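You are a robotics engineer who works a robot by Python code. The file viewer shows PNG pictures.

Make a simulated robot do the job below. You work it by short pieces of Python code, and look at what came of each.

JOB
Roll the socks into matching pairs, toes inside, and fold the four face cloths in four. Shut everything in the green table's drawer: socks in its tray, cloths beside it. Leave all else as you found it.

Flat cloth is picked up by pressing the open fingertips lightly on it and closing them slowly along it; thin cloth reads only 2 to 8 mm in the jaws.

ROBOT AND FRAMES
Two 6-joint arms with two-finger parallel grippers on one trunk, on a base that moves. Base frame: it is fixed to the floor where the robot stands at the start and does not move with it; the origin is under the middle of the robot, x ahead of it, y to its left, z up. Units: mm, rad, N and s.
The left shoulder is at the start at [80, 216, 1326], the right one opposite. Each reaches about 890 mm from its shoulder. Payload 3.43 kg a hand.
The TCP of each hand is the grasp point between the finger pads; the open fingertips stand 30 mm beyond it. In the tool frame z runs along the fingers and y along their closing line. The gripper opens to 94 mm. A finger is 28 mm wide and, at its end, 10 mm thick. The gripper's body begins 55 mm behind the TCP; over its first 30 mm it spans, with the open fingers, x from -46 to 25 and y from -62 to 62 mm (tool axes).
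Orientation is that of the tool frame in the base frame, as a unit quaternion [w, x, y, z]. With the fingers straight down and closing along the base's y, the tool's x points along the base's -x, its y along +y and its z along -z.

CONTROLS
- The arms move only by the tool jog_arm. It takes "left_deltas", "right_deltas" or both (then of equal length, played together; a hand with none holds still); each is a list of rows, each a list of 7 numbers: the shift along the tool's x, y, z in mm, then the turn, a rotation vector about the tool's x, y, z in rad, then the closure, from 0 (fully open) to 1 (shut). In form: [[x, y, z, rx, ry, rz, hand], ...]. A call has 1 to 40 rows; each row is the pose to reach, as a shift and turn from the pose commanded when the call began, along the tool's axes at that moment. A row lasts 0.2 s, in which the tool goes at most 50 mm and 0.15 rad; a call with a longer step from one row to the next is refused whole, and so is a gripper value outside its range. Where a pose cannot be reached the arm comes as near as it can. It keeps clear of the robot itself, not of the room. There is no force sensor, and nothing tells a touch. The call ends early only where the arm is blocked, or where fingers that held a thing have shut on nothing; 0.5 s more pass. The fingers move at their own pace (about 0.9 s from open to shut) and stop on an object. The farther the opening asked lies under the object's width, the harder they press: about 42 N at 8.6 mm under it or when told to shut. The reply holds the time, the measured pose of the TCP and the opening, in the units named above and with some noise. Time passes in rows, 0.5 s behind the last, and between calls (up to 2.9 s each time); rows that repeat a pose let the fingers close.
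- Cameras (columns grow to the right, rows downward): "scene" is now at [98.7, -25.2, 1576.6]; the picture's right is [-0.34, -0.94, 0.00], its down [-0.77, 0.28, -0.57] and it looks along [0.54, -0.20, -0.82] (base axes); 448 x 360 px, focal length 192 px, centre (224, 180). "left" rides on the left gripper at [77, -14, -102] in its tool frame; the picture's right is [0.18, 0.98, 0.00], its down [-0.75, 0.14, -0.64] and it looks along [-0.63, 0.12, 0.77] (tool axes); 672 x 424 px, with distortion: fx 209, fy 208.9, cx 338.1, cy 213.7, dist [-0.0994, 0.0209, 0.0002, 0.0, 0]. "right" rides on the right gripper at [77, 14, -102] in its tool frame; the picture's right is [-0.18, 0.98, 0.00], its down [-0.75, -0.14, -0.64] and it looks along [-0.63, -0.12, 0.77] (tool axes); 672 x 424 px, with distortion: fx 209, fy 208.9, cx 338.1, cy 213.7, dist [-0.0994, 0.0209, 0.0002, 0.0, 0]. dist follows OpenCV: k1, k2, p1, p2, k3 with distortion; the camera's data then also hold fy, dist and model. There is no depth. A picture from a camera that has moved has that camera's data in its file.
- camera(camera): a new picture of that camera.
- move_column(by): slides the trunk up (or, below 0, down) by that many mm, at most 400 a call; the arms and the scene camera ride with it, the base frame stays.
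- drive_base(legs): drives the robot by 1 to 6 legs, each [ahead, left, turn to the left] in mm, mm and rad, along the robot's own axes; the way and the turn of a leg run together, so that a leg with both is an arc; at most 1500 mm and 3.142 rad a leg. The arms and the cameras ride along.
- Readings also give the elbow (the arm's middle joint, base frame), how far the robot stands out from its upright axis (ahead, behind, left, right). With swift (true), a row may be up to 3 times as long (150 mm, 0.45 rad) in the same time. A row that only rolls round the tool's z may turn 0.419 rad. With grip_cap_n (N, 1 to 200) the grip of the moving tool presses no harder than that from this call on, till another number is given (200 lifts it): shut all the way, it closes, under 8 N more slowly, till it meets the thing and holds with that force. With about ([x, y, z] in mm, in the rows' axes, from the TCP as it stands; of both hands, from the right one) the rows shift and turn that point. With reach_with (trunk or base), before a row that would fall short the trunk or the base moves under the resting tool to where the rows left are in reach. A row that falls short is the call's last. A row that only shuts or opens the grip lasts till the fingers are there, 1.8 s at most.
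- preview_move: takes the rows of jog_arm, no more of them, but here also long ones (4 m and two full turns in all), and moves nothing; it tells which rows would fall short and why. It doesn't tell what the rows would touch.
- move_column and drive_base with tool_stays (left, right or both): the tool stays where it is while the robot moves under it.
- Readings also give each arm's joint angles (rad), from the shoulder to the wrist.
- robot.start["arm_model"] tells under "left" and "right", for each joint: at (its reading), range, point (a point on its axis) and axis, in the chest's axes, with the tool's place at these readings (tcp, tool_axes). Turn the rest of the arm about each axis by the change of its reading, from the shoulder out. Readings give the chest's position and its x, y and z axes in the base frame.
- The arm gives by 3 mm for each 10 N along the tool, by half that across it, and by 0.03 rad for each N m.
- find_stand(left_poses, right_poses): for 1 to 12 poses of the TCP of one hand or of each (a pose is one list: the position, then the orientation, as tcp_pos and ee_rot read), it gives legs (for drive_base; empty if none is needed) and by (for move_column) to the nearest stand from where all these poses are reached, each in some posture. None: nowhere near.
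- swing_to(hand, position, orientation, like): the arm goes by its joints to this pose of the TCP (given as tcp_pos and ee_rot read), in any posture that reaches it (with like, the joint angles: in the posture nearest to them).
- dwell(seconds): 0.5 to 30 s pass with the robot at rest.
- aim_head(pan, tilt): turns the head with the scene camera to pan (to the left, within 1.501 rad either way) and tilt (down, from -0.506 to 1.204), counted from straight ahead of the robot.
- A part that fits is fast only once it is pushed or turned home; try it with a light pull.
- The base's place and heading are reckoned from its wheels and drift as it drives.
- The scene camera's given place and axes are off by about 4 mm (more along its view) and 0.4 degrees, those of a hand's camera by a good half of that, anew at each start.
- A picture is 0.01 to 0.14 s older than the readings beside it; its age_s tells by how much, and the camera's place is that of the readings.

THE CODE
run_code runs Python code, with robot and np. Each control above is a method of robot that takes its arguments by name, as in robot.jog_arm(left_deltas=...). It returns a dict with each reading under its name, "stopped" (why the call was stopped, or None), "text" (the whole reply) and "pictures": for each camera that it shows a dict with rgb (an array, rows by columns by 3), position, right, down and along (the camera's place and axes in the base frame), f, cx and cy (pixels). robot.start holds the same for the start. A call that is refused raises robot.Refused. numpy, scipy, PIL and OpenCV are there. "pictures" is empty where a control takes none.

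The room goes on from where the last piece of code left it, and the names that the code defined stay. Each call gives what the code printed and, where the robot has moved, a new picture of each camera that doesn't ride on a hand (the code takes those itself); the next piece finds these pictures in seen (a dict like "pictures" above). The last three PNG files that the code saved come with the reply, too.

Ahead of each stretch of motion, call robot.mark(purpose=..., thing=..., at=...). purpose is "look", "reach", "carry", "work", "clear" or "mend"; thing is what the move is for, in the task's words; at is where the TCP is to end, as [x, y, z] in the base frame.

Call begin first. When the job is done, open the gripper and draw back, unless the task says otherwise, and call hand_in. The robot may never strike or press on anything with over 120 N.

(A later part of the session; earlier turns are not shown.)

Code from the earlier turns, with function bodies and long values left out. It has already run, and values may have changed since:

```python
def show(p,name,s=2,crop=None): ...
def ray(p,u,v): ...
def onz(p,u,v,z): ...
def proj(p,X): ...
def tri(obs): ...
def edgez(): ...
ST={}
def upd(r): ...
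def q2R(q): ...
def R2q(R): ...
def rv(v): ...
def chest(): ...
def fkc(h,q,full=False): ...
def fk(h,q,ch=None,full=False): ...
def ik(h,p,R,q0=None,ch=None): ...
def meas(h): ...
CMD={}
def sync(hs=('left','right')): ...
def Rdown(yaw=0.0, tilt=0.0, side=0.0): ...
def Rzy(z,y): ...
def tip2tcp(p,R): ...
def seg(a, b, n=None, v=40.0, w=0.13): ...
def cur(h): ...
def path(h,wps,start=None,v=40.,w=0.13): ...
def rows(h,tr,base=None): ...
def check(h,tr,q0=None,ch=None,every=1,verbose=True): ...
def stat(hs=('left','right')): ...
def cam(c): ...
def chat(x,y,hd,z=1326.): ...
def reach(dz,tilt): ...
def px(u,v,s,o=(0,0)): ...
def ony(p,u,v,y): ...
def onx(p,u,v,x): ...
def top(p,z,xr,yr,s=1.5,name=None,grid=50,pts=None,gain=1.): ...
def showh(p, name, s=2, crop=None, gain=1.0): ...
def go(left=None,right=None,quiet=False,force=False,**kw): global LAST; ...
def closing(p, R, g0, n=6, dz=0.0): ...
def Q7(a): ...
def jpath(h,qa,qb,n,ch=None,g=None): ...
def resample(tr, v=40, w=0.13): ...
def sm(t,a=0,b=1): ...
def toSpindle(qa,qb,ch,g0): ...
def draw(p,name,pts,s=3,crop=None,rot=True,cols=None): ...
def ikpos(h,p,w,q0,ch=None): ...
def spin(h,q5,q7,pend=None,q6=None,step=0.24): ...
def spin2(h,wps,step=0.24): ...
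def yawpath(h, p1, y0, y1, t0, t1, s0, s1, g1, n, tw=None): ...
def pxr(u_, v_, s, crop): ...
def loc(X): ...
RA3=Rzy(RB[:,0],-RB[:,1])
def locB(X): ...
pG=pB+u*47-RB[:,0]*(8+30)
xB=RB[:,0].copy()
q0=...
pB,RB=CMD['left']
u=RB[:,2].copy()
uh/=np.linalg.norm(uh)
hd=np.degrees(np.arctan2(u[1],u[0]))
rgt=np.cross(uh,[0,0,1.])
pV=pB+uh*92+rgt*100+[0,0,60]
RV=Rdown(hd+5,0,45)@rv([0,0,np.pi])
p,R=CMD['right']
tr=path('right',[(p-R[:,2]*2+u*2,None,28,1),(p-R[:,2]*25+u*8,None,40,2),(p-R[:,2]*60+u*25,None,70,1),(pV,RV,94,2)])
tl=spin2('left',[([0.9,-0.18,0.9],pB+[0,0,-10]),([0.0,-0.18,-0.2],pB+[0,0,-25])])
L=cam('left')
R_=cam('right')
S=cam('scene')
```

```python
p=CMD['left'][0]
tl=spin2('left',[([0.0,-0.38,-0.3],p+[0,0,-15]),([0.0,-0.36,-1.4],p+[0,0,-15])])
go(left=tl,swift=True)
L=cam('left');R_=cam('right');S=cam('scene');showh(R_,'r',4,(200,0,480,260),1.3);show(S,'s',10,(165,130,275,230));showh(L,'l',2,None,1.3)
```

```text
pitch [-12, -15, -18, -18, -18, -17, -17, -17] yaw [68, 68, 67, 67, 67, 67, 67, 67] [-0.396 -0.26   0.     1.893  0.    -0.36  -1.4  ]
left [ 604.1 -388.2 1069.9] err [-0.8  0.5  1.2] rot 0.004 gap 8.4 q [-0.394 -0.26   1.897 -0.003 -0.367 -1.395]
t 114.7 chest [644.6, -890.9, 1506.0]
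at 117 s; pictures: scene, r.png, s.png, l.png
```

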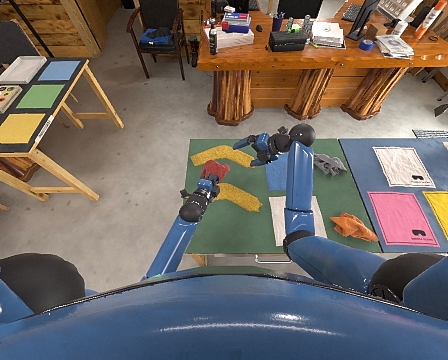

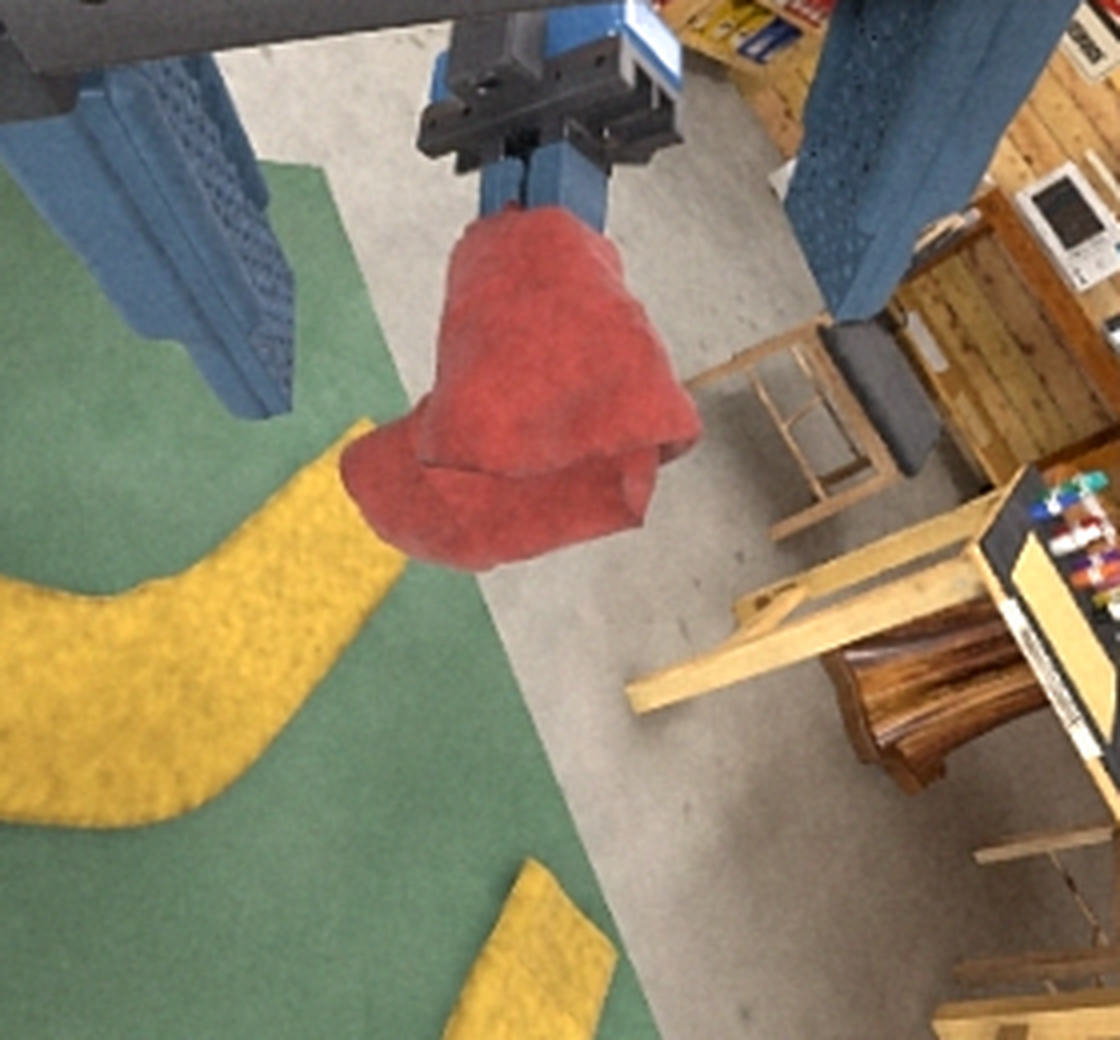

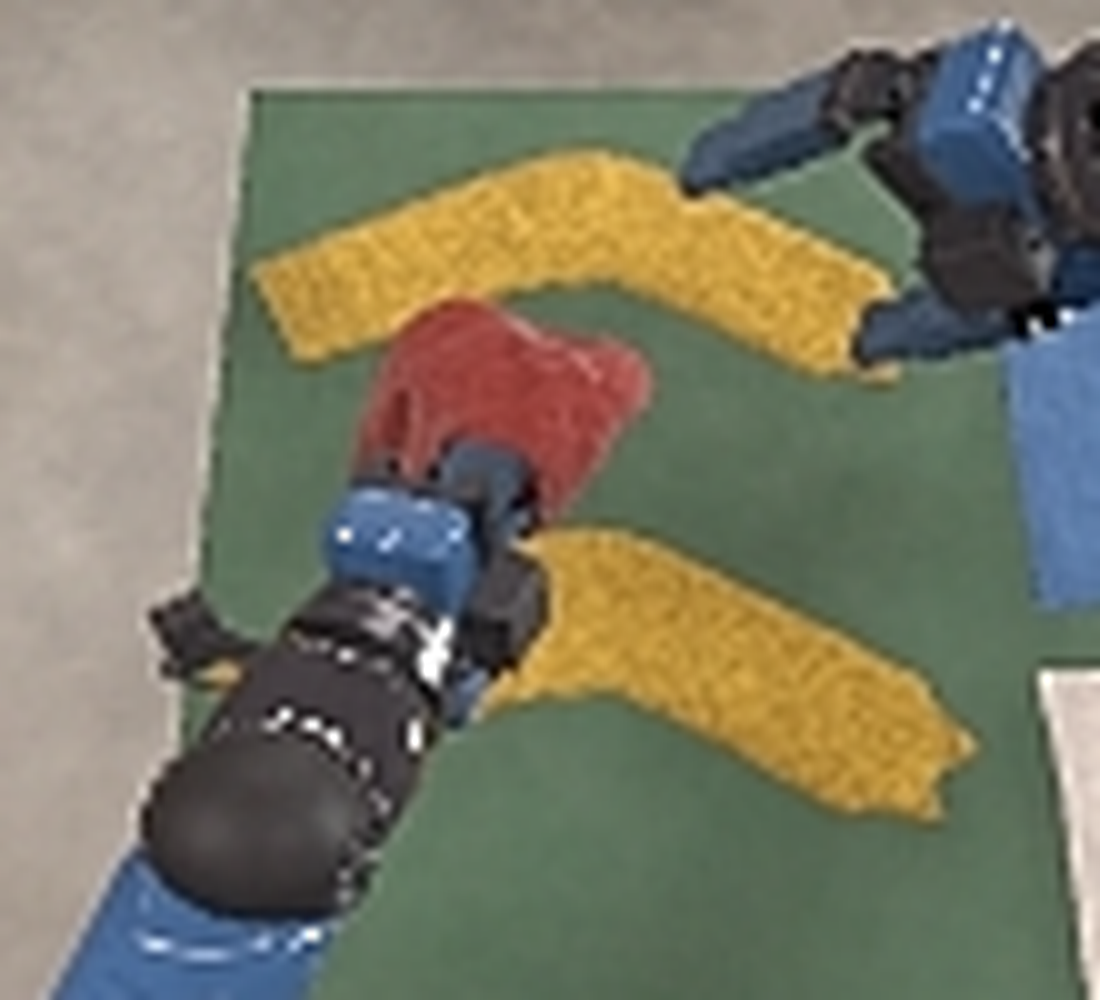

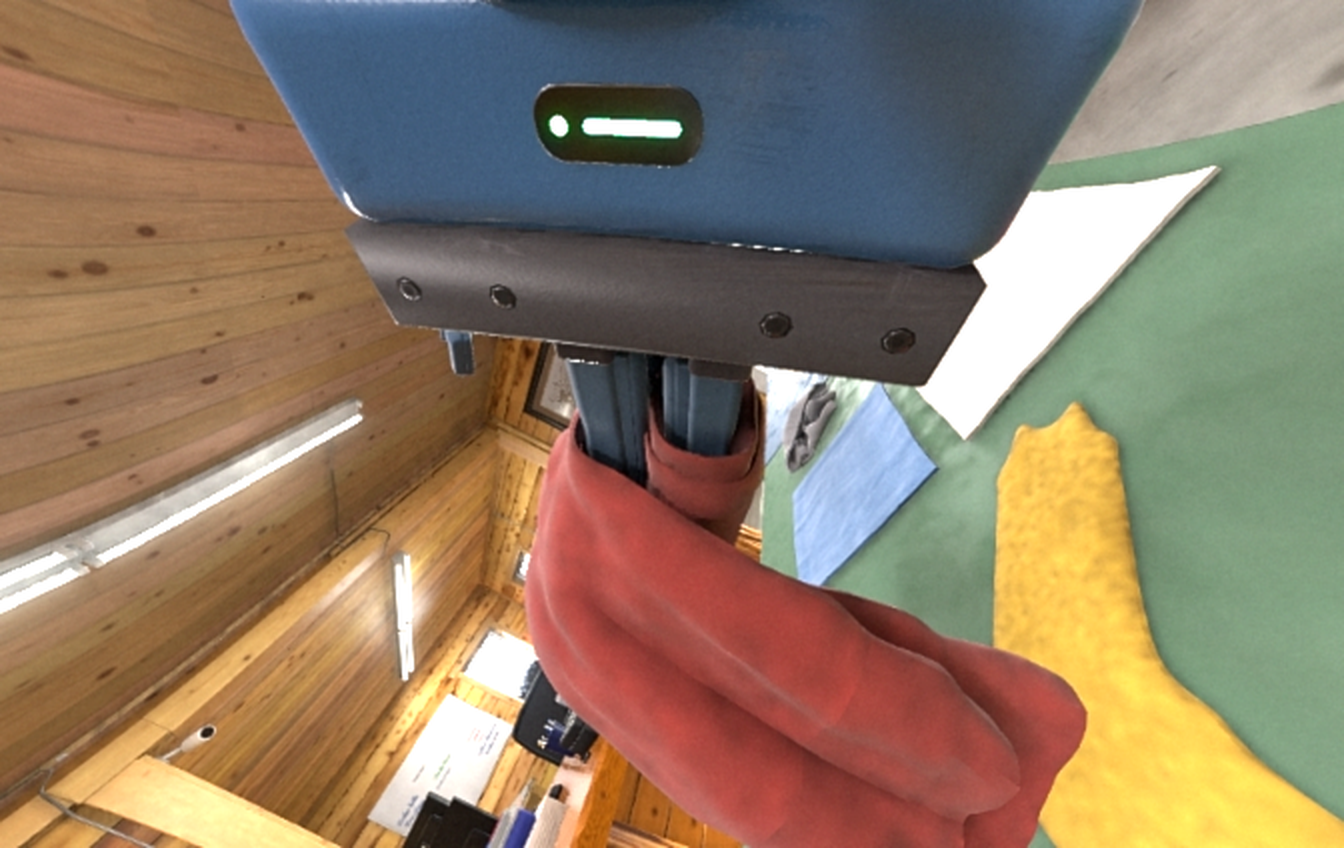

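```python
p=CMD['left'][0]
tl=spin2('left',[([-0.15,-0.18,-1.5],p+[0,0,25]),([-1.3,-0.18,-2.2],p+[0,0,20])])
go(left=tl,swift=True)
L=cam('left');R_=cam('right');S=cam('scene');showh(R_,'r',4,(200,0,480,260),1.3);show(S,'s',10,(165,130,275,230));showh(L,'l',2,None,1.3)
```

```text
pitch [-14, -11, -8, -8, -8, -7, -7, -6, -6, -5, -4] yaw [68, 68, 68, 69, 70, 71, 71, 72, 72, 73, 73] [-0.473 -0.272  0.     1.82  -1.3   -0.18  -2.2  ]
left [ 604.6 -388.  1090.2] err [-0.3  0.7  1.5] rot 0.001 gap 8.1 q [-0.469 -0.272  1.826 -1.257 -0.18  -2.244]
t 122.6 chest [644.7, -890.8, 1506.0]
at 123 s; pictures: scene, r.png, s.png, l.png
```

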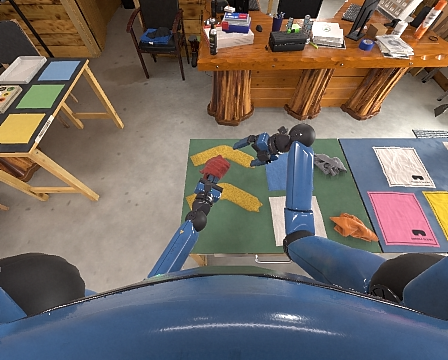

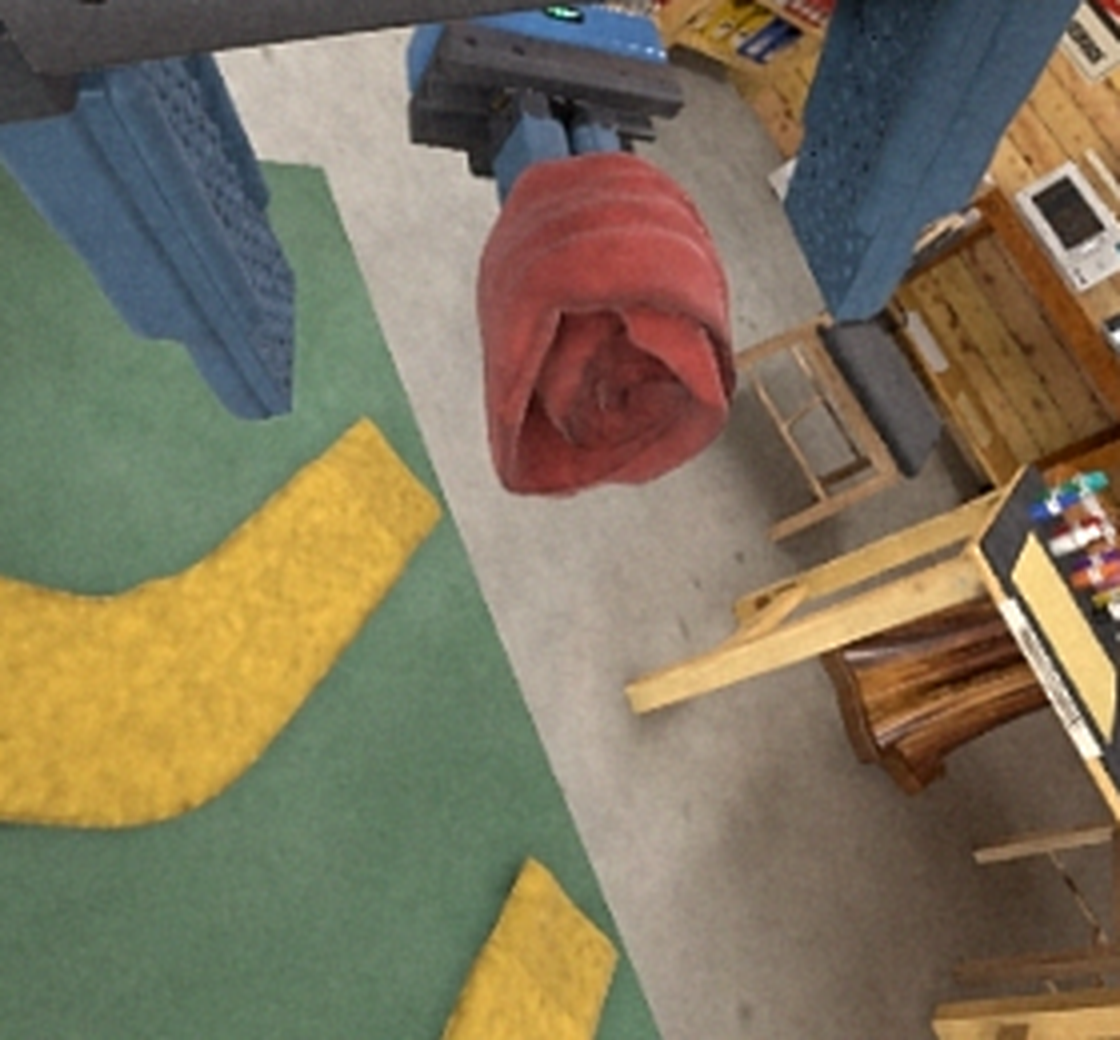

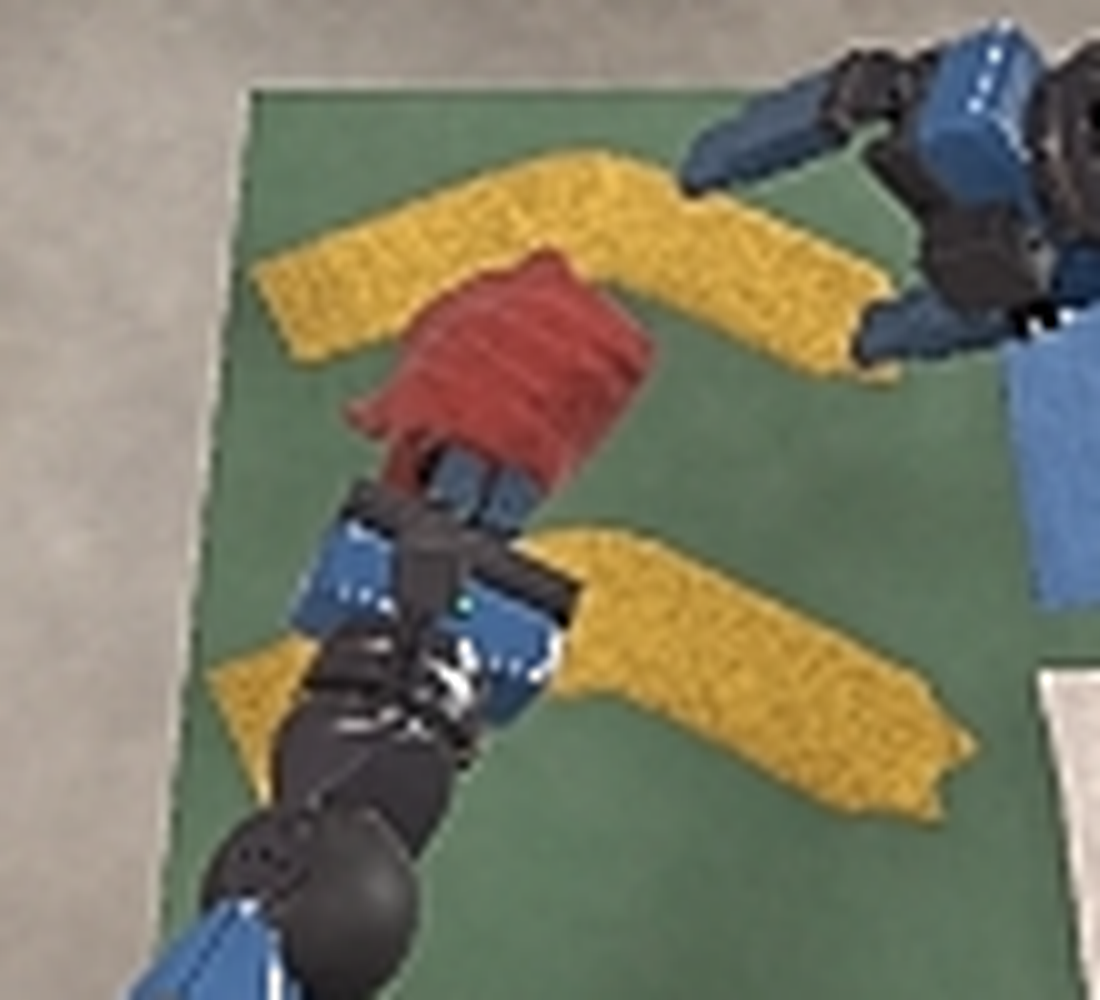

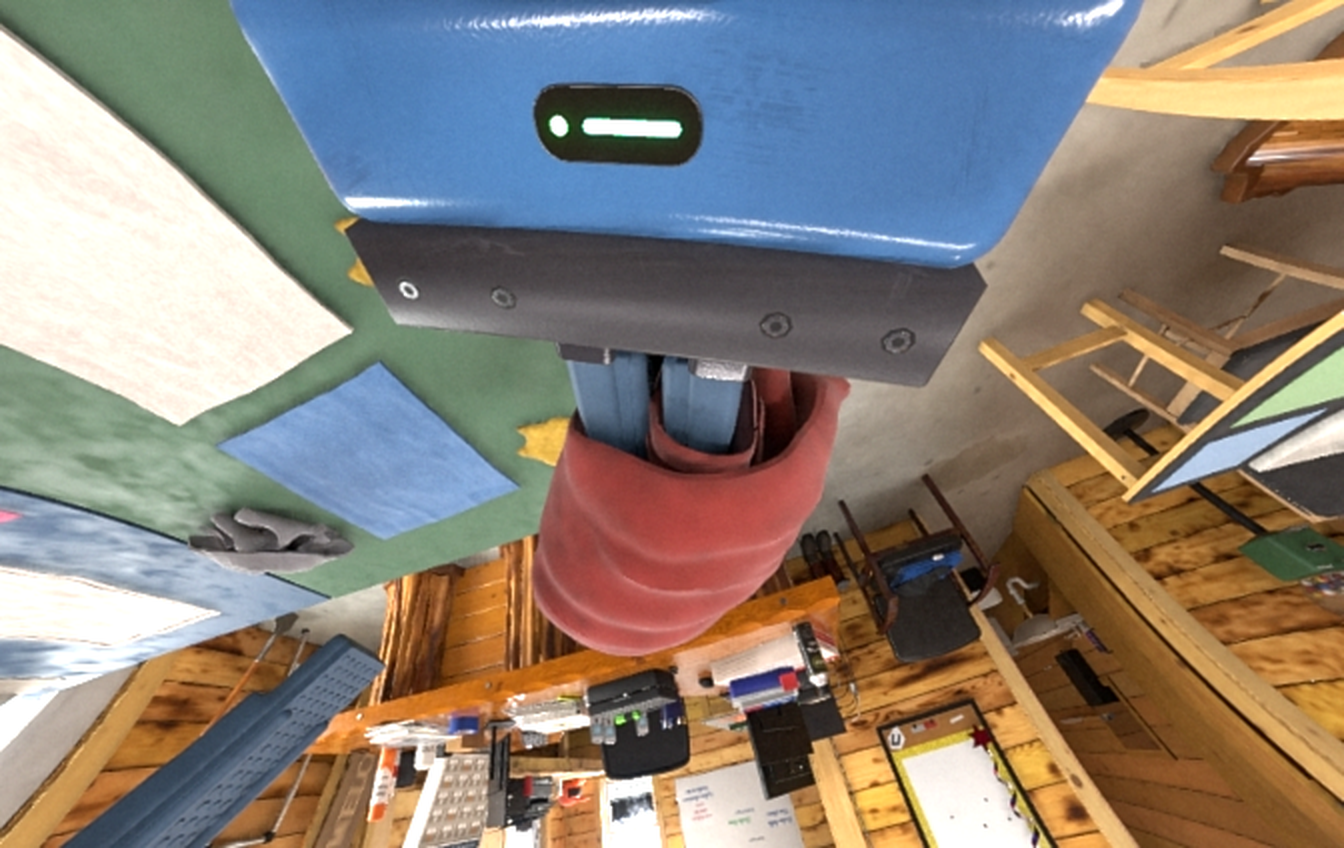

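```python
pB,RB=CMD['left'];u=RB[:,2].copy();uh=np.array([u[0],u[1],0]);uh/=np.linalg.norm(uh);hd=np.degrees(np.arctan2(u[1],u[0]));rgt=np.cross(uh,[0,0,1.])
def Rgrip(u,pol):
    # hand coming from polar angle pol (0 = robot's right, 90 = above) about the axis u, camera on the +u side
    r_=np.cross(u,[0,0,1.]);r_/=np.linalg.norm(r_);up=np.cross(r_,u);z=-(r_*np.cos(np.radians(pol))+up*np.sin(np.radians(pol)))
    return np.stack([u,np.cross(z,u),z],1)
um=np.array([np.cos(np.radians(72)),np.sin(np.radians(72)),0])
RG=Rgrip(um,62);pG=pB+um*20-rgt*2
robot.mark(purpose='reach',thing='outer turn of the red roll',at=[float(x) for x in pG])
tr=path('right',[(pG-RG[:,2]*95+um*15,RG,94,3),(pG-RG[:,2]*50,RG,94,2),(pG-RG[:,2]*4,RG,94,3)])
go(right=tr)
L=cam('left');R_=cam('right');showh(R_,'r0',2,None,1.3)
go(right=path('right',[(None,None,0,1)]),grip_cap_n=2.5)
L=cam('left');R_=cam('right');showh(R_,'r',2,None,1.3);showh(L,'l',2,None,1.3);stat()
```

```text
right [ 610.1 -369.6 1091.9] err [-0.8  0.1 -0.3] rot 0.005 gap 93.9 q [-0.368  0.29   1.73   0.372 -1.689 -2.349]
t 125.4 chest [644.6, -890.8, 1506.0]
right [ 609.8 -369.3 1091.8] err [-1.1  0.4 -0.4] rot 0.006 gap 58.5 q [-0.368  0.293  1.724  0.374 -1.691 -2.354]
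t 128.3 chest [644.6, -890.9, 1506.0]
left [ 604.3 -389.  1089.5] err [-0.6 -0.3  0.8] rot 0.006 gap 8.1 q [-0.471 -0.274  1.827 -1.264 -0.18  -2.232]
right [ 609.8 -369.3 1091.8] err [-1.1  0.4 -0.4] rot 0.006 gap 58.5 q [-0.368  0.293  1.724  0.374 -1.691 -2.354]
t 128.3 chest [644.6, -890.9, 1506.0]
at 130 s; pictures: scene, r0.png, r.png, l.png
```

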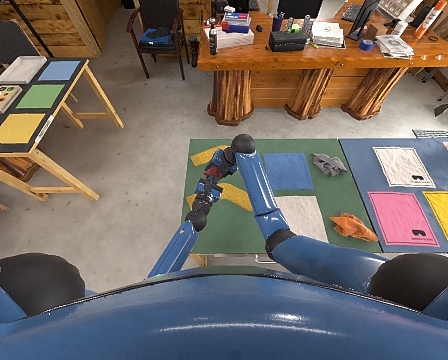

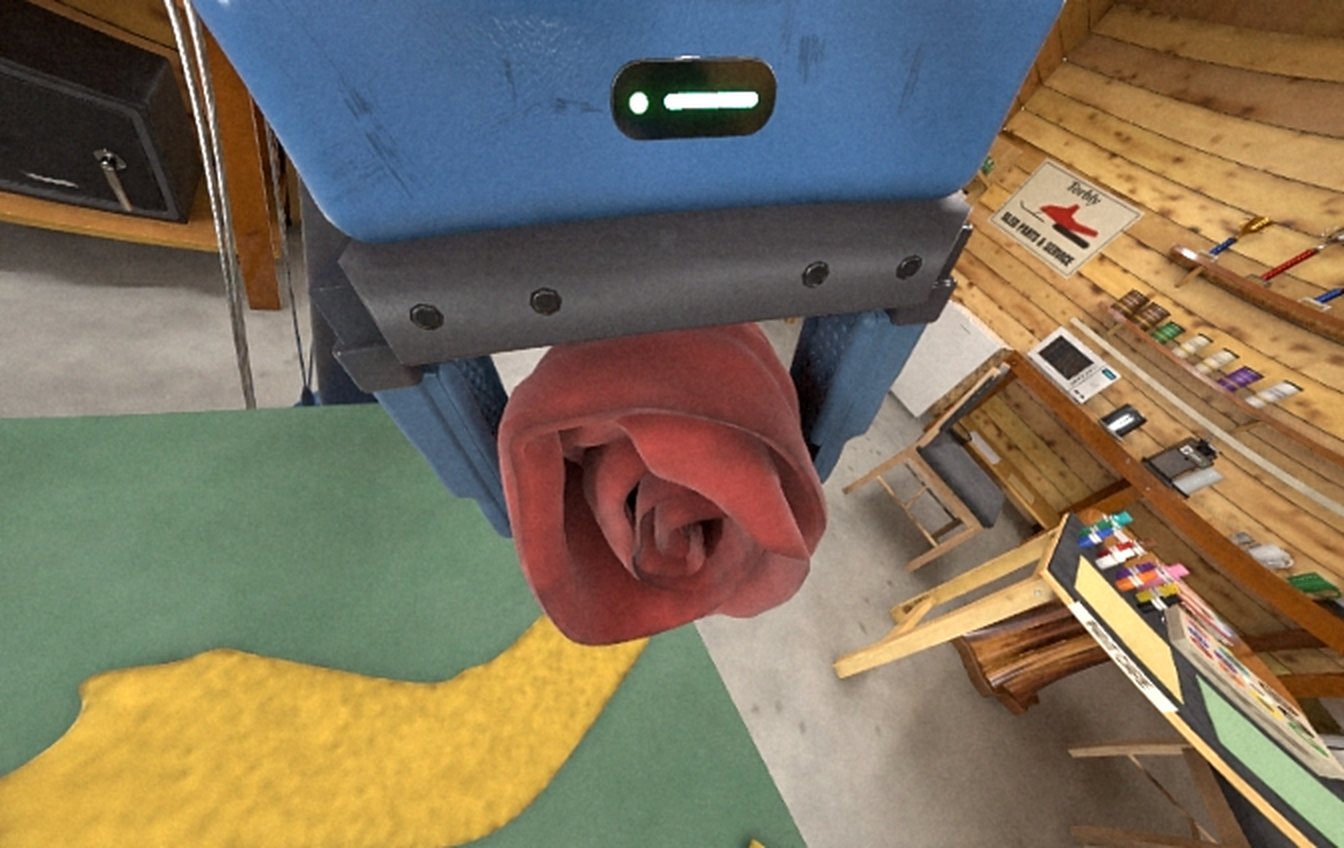

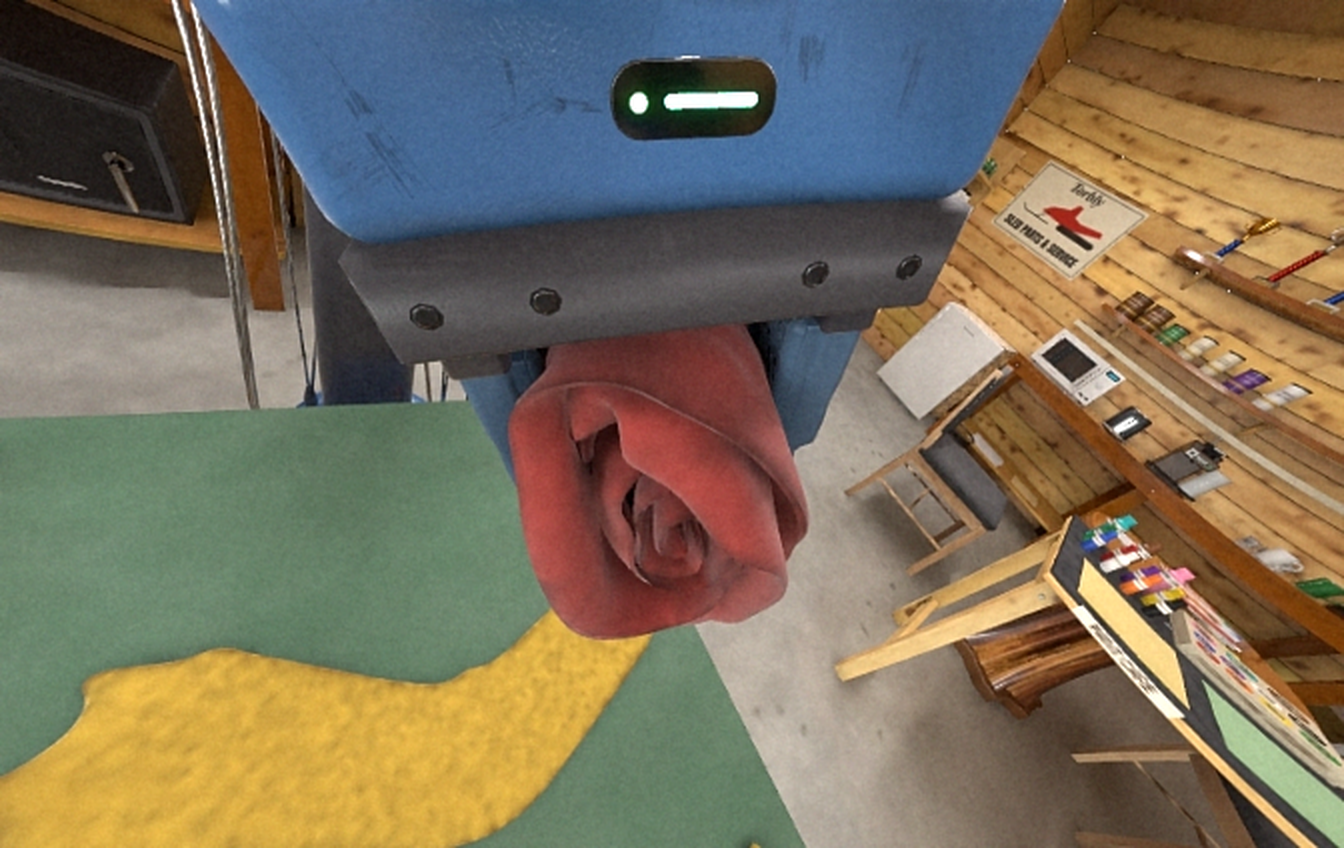

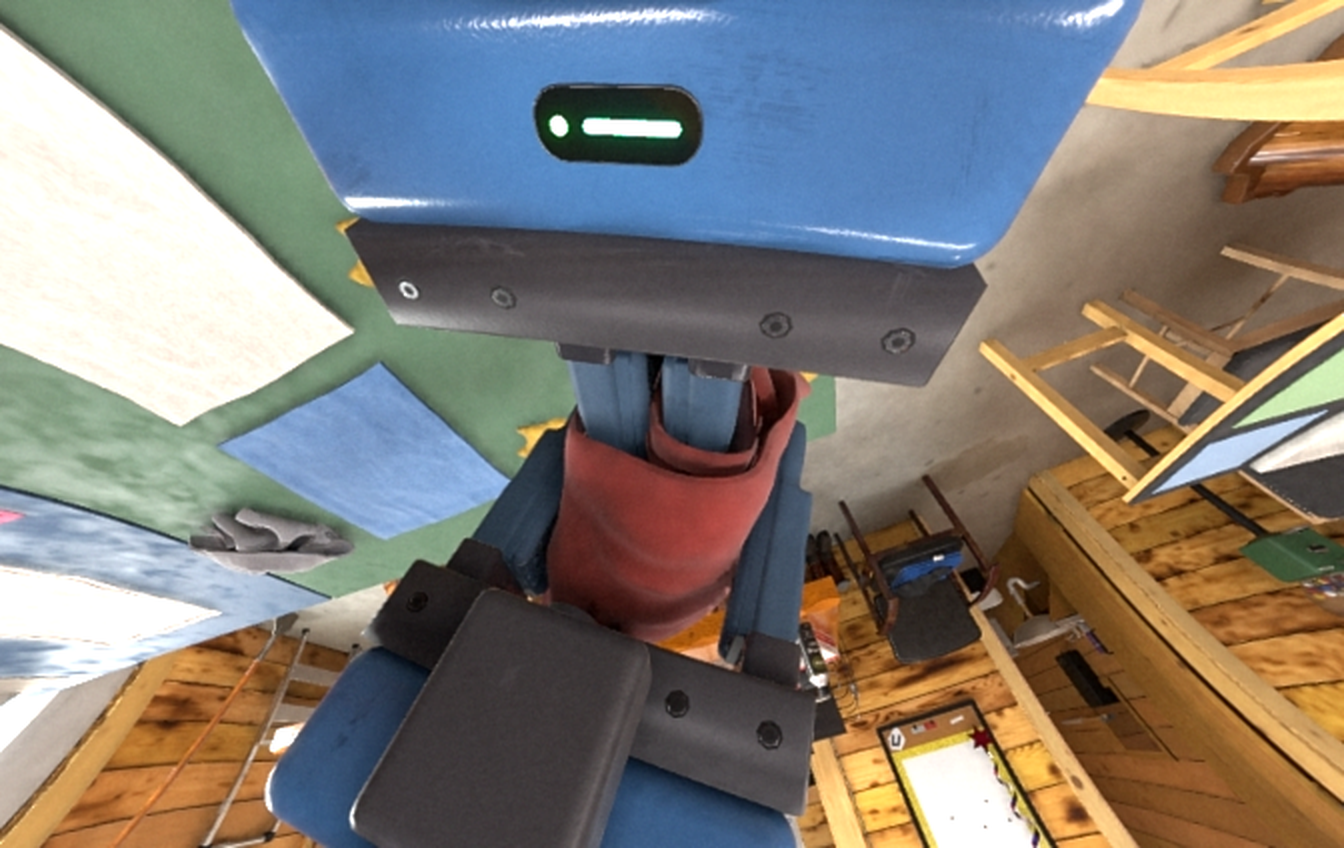

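```python
stat()
robot.mark(purpose='work',thing='tighten the red roll',at=[float(x) for x in CMD['left'][0]])
tl=spin2('left',[([-2.05,-0.18,-2.6],None)],step=0.14)
go(left=tl)
L=cam('left');R_=cam('right');showh(R_,'r',4,(200,40,480,280),1.3);showh(L,'l',2,None,1.3);stat()
```

```text
left [ 604.3 -389.  1089.5] err [-0.6 -0.3  0.8] rot 0.006 gap 8.1 q [-0.471 -0.274  1.827 -1.264 -0.18  -2.232]
right [ 609.8 -369.3 1091.8] err [-1.1  0.4 -0.4] rot 0.006 gap 58.5 q [-0.368  0.293  1.724  0.374 -1.691 -2.354]
t 128.3 chest [644.6, -890.9, 1506.0]
pitch [-4, -3, -3, -2, -2, -1, 0, 0, 1] yaw [73, 73, 73, 73, 73, 73, 73, 73, 72] [-0.467 -0.266  0.     1.764 -2.05  -0.18  -2.6  ]
left [ 604.1 -388.3 1089.8] err [-0.8  0.4  1.1] rot 0.003 gap 8.1 q [-0.464 -0.267  1.766 -2.054 -0.18  -2.597]
t 133.1 chest [644.6, -890.9, 1506.0]
left [ 604.1 -388.3 1089.8] err [-0.8  0.4  1.1] rot 0.003 gap 8.1 q [-0.464 -0.267  1.766 -2.054 -0.18  -2.597]
right [ 610.2 -369.6 1092.6] err [-0.7  0.1  0.4] rot 0.006 gap 61.8 q [-0.365  0.288  1.73   0.382 -1.686 -2.353]
t 133.1 chest [644.6, -890.9, 1506.0]
at 134 s; pictures: scene, r.png, l.png
```

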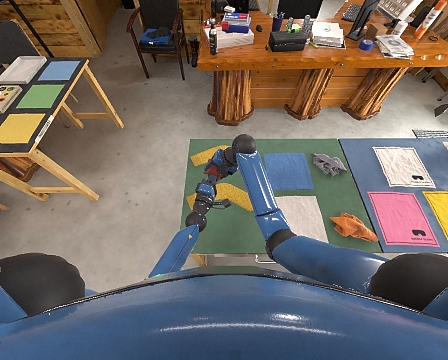

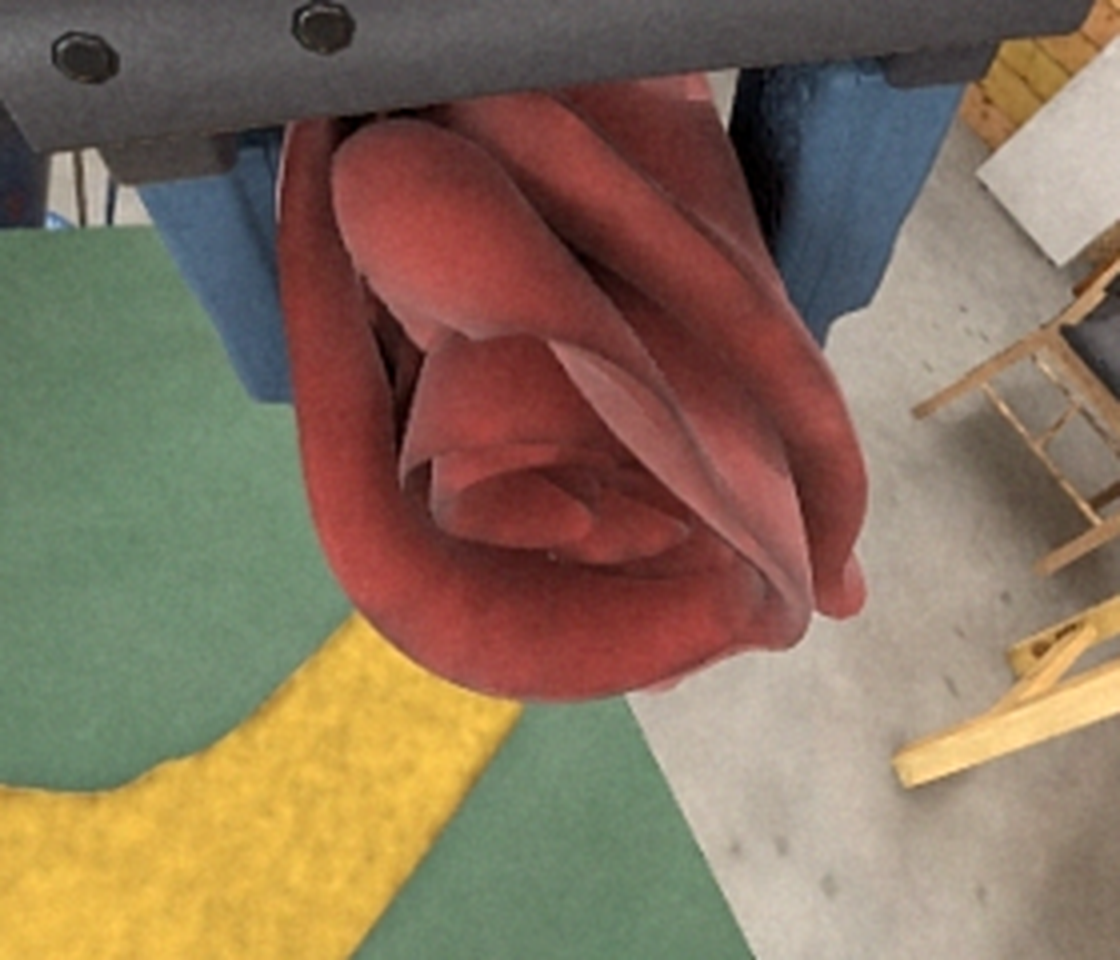

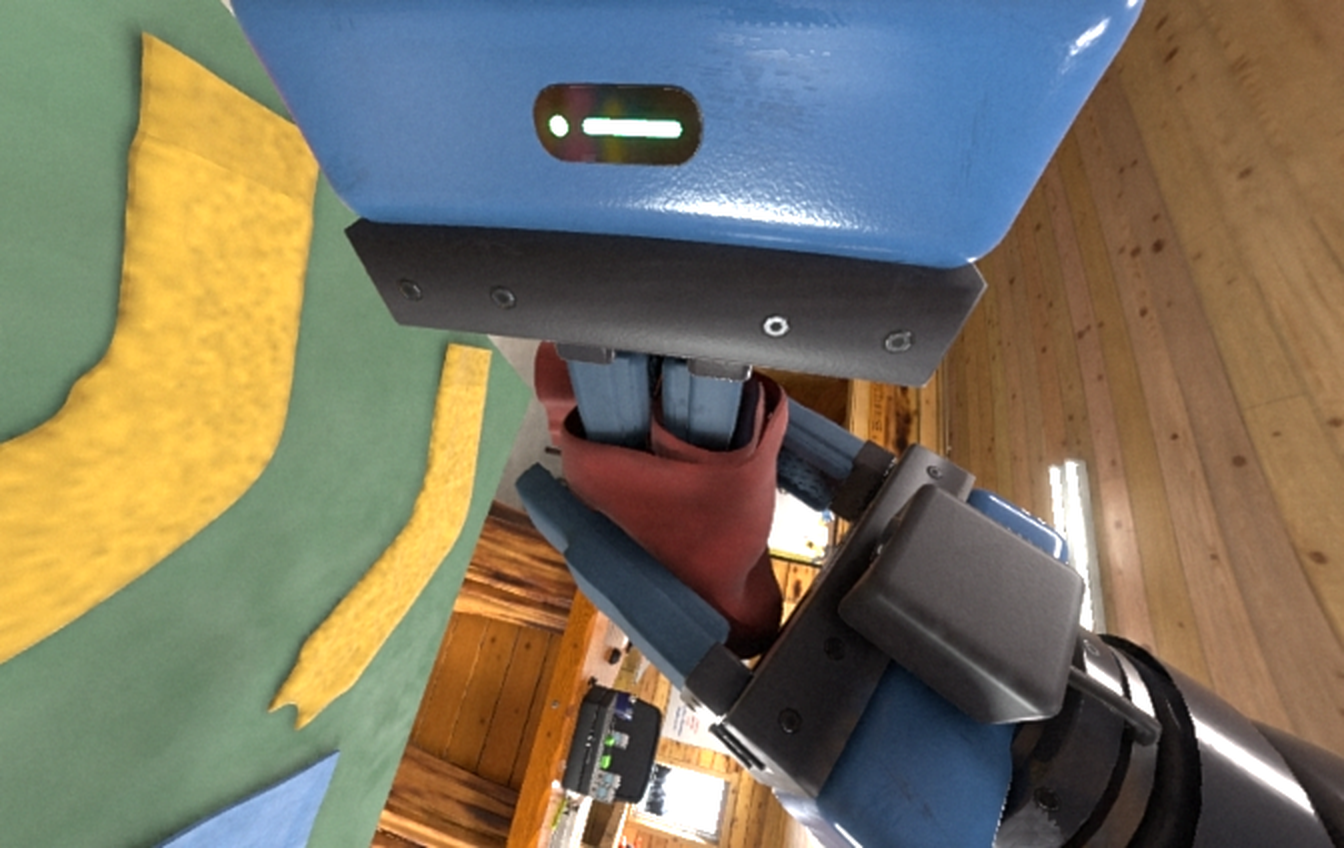

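```python
pB,RB=CMD['left'];u=RB[:,2].copy()
pG2=pB+u*47-RG[:,2]*6
robot.mark(purpose='reach',thing='free end of the red roll',at=[float(x) for x in pG2])
p,R=CMD['right']
tr=[(p+u*2,R,78),(p+u*5,R,80),((p+pG2)/2+u*2,R,82),(pG2,R,82),(pG2,R,0)]
go(right=tr,grip_cap_n=25)
L=cam('left');R_=cam('right');showh(R_,'r',4,(200,40,480,280),1.3);showh(L,'l',2,None,1.3);stat()
```

```text
right [ 620.8 -343.5 1094.4] err [-0.9  1.3 -0.1] rot 0.004 gap 45.3 q [-0.326  0.346  1.653  0.386 -1.684 -2.393]
t 137.0 chest [644.6, -890.7, 1506.0]
left [ 603.5 -389.6 1089.3] err [-1.4 -0.9  0.6] rot 0.003 gap 8.1 q [-0.464 -0.271  1.77  -2.053 -0.18  -2.599]
right [ 620.8 -343.5 1094.4] err [-0.9  1.3 -0.1] rot 0.004 gap 45.3 q [-0.326  0.346  1.653  0.386 -1.684 -2.393]
t 137.0 chest [644.6, -890.7, 1506.0]
at 139 s; pictures: scene, r.png, l.png
```

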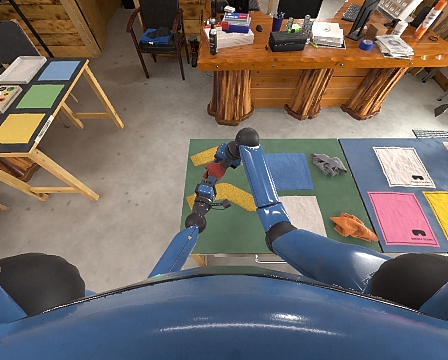

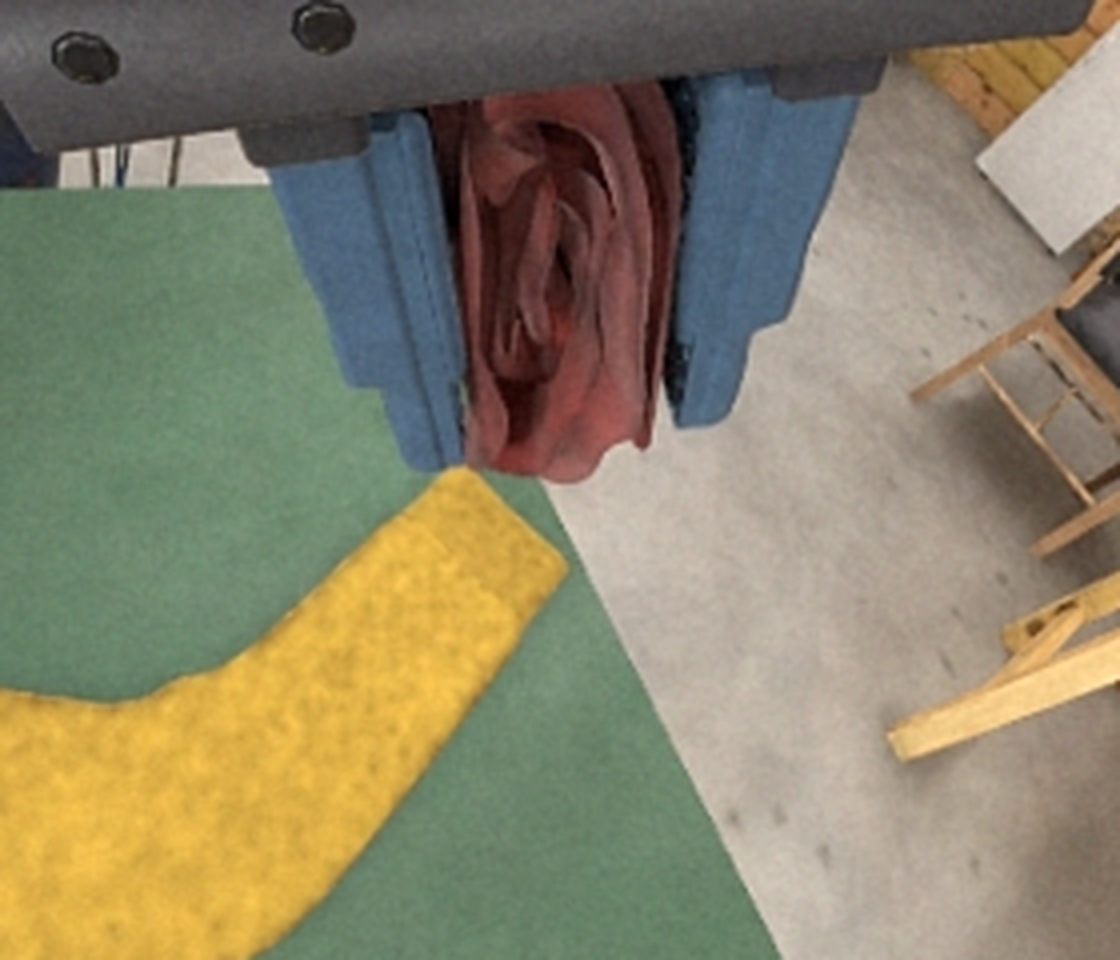

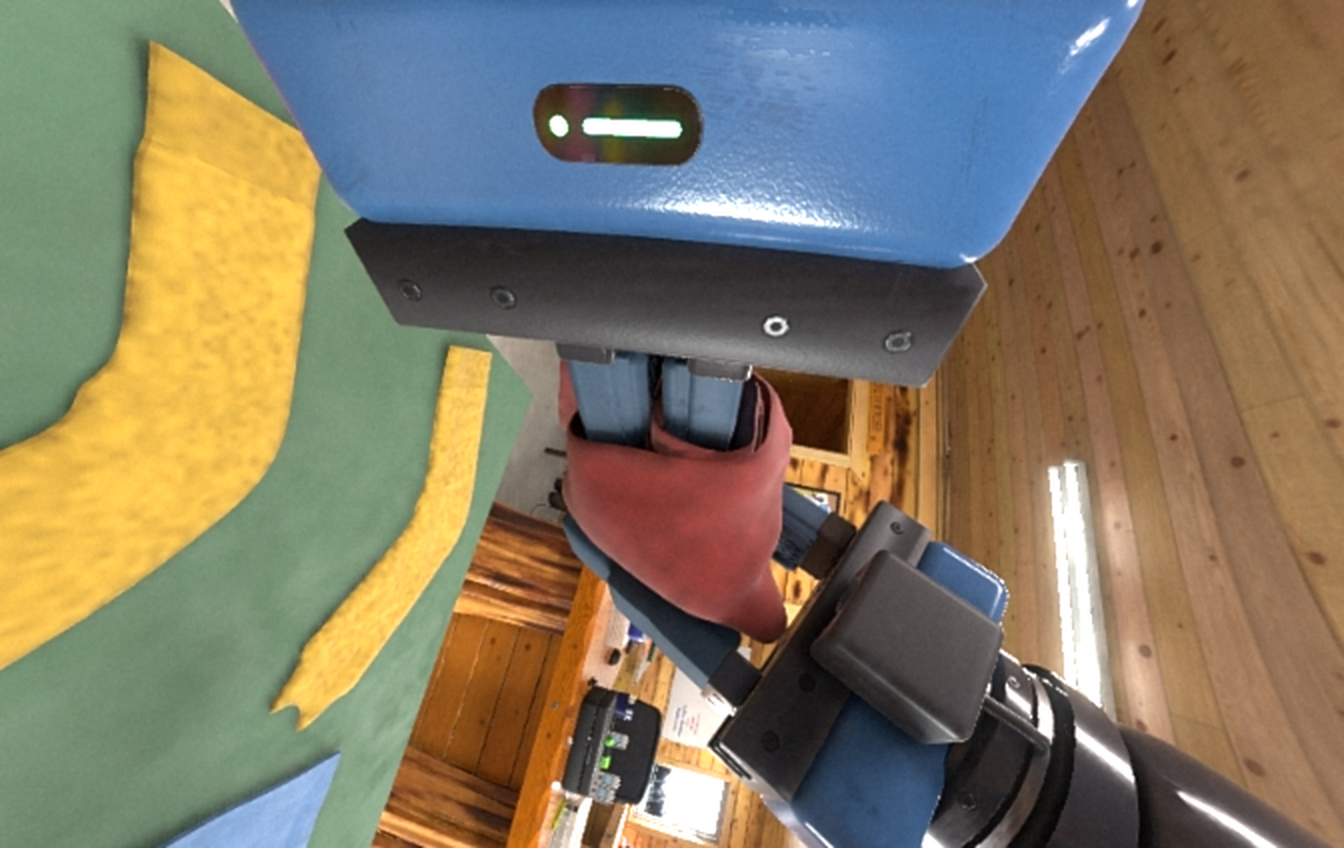

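```python
def axial(h,ds,gs,w6=None):
    p0,R0=CMD[h];q0=np.array(ST[h+'_joint angles']);w=q0[4:].copy();out=[]
    for d,g in zip(ds,gs):
        q0=ikpos(h,p0+R0[:,2]*d,w,q0);out.append((*fk(h,q0),g))
    return out
robot.mark(purpose='clear',thing='fingers out of the red roll',at=[float(x) for x in pB-u*85])
tl=axial('left',[0,-4,-9,-15,-22],[13]*5)
go(left=tl)
L=cam('left');R_=cam('right');showh(R_,'r',4,(200,40,480,280),1.3);showh(L,'l',4,(200,60,480,280),1.3);stat()
```

```text
left [ 596.9 -406.9 1090.5] err [-1.3  2.8  2. ] rot 0.010 gap 12.3 q [-0.469 -0.323  1.819 -2.019 -0.18  -2.627]
t 140.8 chest [644.5, -891.0, 1506.0]
left [ 596.9 -406.9 1090.5] err [-1.3  2.8  2. ] rot 0.010 gap 12.3 q [-0.469 -0.323  1.819 -2.019 -0.18  -2.627]
right [ 620.3 -348.  1092.9] err [-1.4 -3.2 -1.6] rot 0.009 gap 17.4 q [-0.328  0.337  1.662  0.387 -1.688 -2.395]
t 140.8 chest [644.5, -891.0, 1506.0]
at 142 s; pictures: scene, r.png, l.png
```

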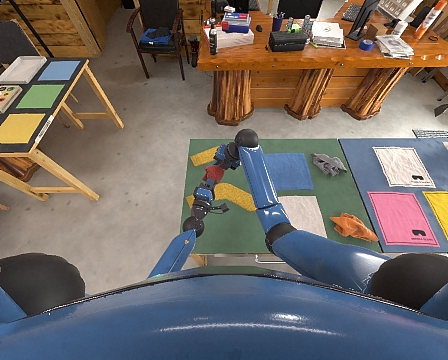

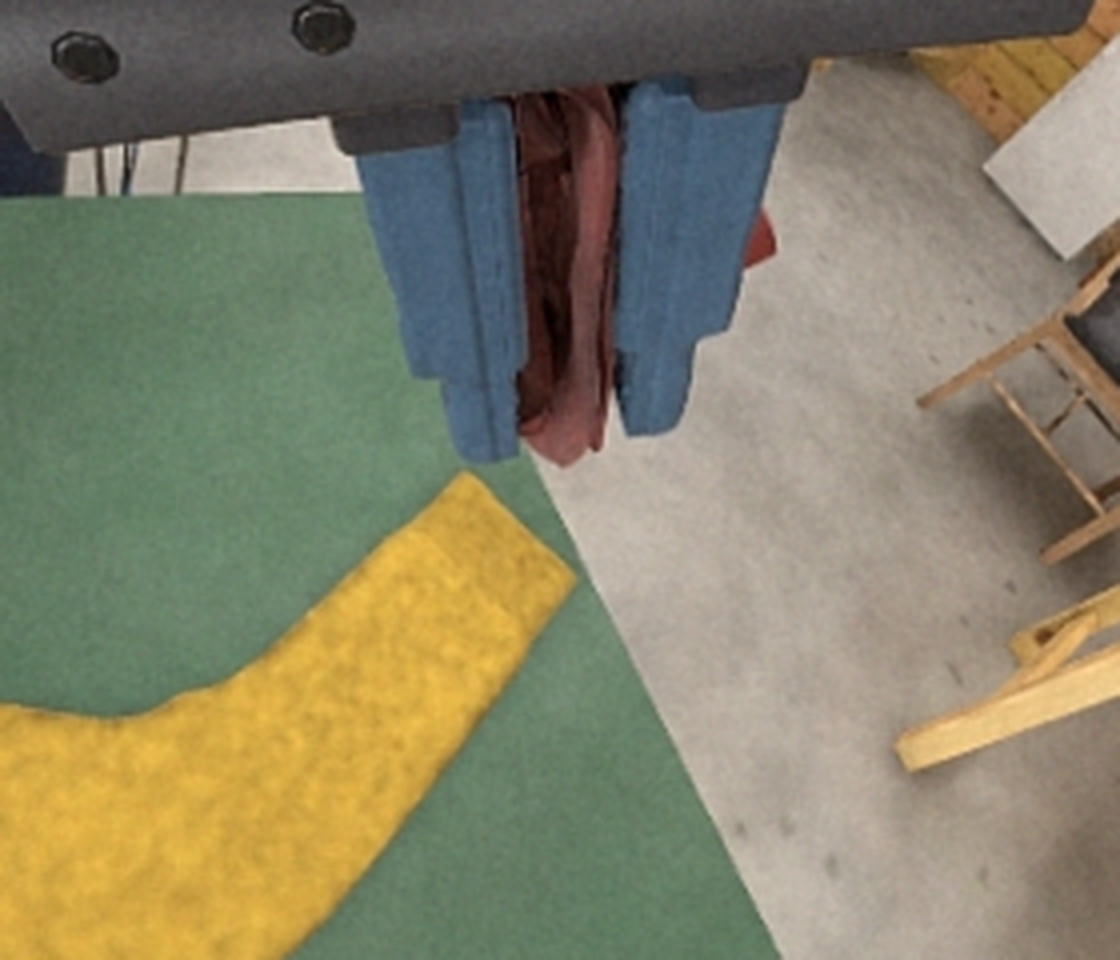

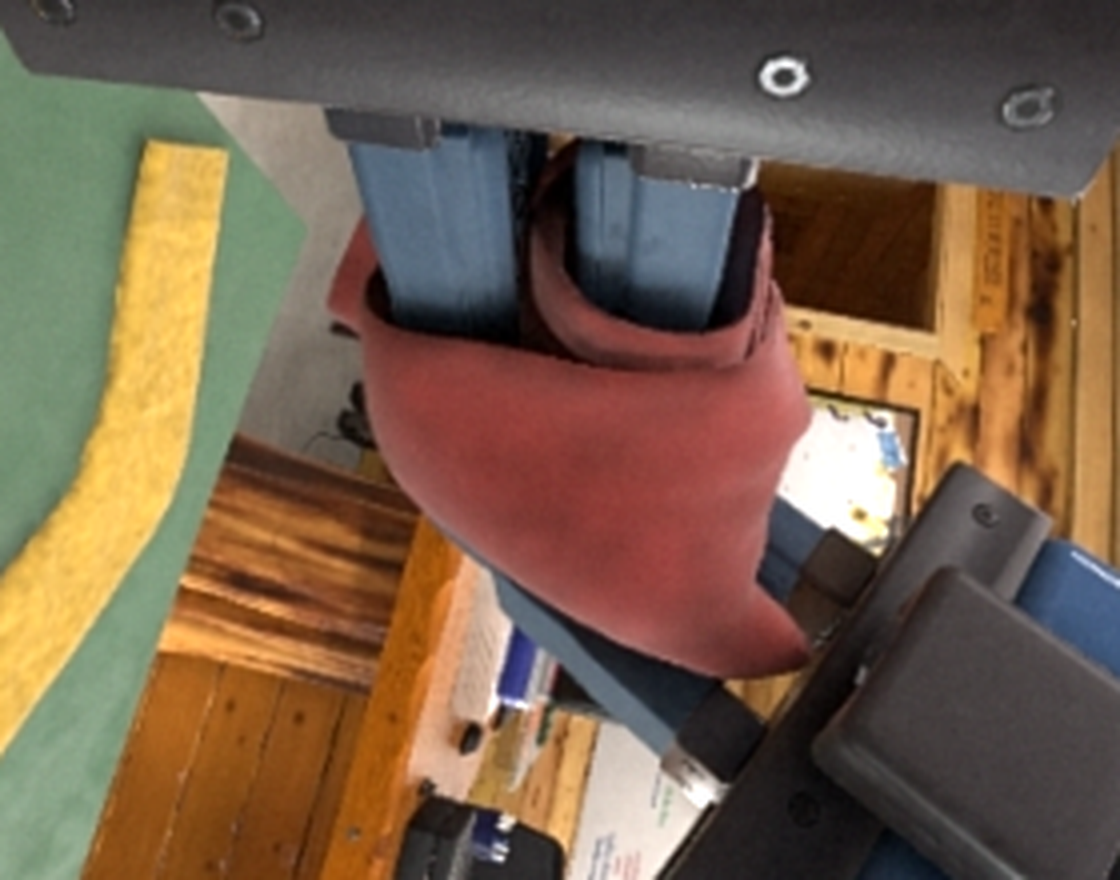

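```python
p0=CMD['left'][0].copy()
tl=spin2('left',[([-1.7,-0.18,-2.4],p0+u*9),([-1.35,-0.18,-2.2],p0+u*7)],step=0.14)
go(left=tl)
L=cam('left');showh(L,'l0',4,(200,60,480,280),1.3);stat()
u2=CMD['left'][1][:,2]
tl=axial('left',[-4,-9,-14,-20],[13]*4)
go(left=tl)
L=cam('left');R_=cam('right');showh(R_,'r',4,(200,40,480,280),1.3);showh(L,'l',4,(200,60,480,280),1.3);stat()
```

```text
pitch [0, -1, -1, -2, -2, -3, -3, -4] yaw [72, 72, 73, 73, 73, 73, 73, 73] [-0.48  -0.312  0.     1.851 -1.35  -0.18  -2.2  ]
left [ 599.7 -403.4 1089.5] err [-0.6 -0.4  1. ] rot 0.006 gap 12.9 q [-0.48  -0.314  1.857 -1.347 -0.183 -2.208]
t 148.0 chest [644.7, -890.9, 1506.0]
left [ 599.7 -403.4 1089.5] err [-0.6 -0.4  1. ] rot 0.006 gap 12.9 q [-0.48  -0.314  1.857 -1.347 -0.183 -2.208]
right [ 620.4 -344.8 1094.4] err [-1.3 -0.  -0.1] rot 0.006 gap 16.2 q [-0.33   0.342  1.658  0.382 -1.684 -2.391]
t 148.0 chest [644.7, -890.9, 1506.0]
left [ 593.6 -421.7 1091.1] err [-0.8  0.4  1.1] rot 0.007 gap 13.2 q [-0.489 -0.368  1.906 -1.328 -0.188 -2.224]
t 150.3 chest [644.5, -891.1, 1506.0]
left [ 593.6 -421.7 1091.1] err [-0.8  0.4  1.1] rot 0.007 gap 13.2 q [-0.489 -0.368  1.906 -1.328 -0.188 -2.224]
right [ 620.4 -345.7 1094.5] err [-1.3 -0.9  0. ] rot 0.003 gap 16.2 q [-0.328  0.34   1.662  0.384 -1.684 -2.393]
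t 150.3 chest [644.5, -891.1, 1506.0]
at 151 s; pictures: scene, l0.png, r.png, l.png
```

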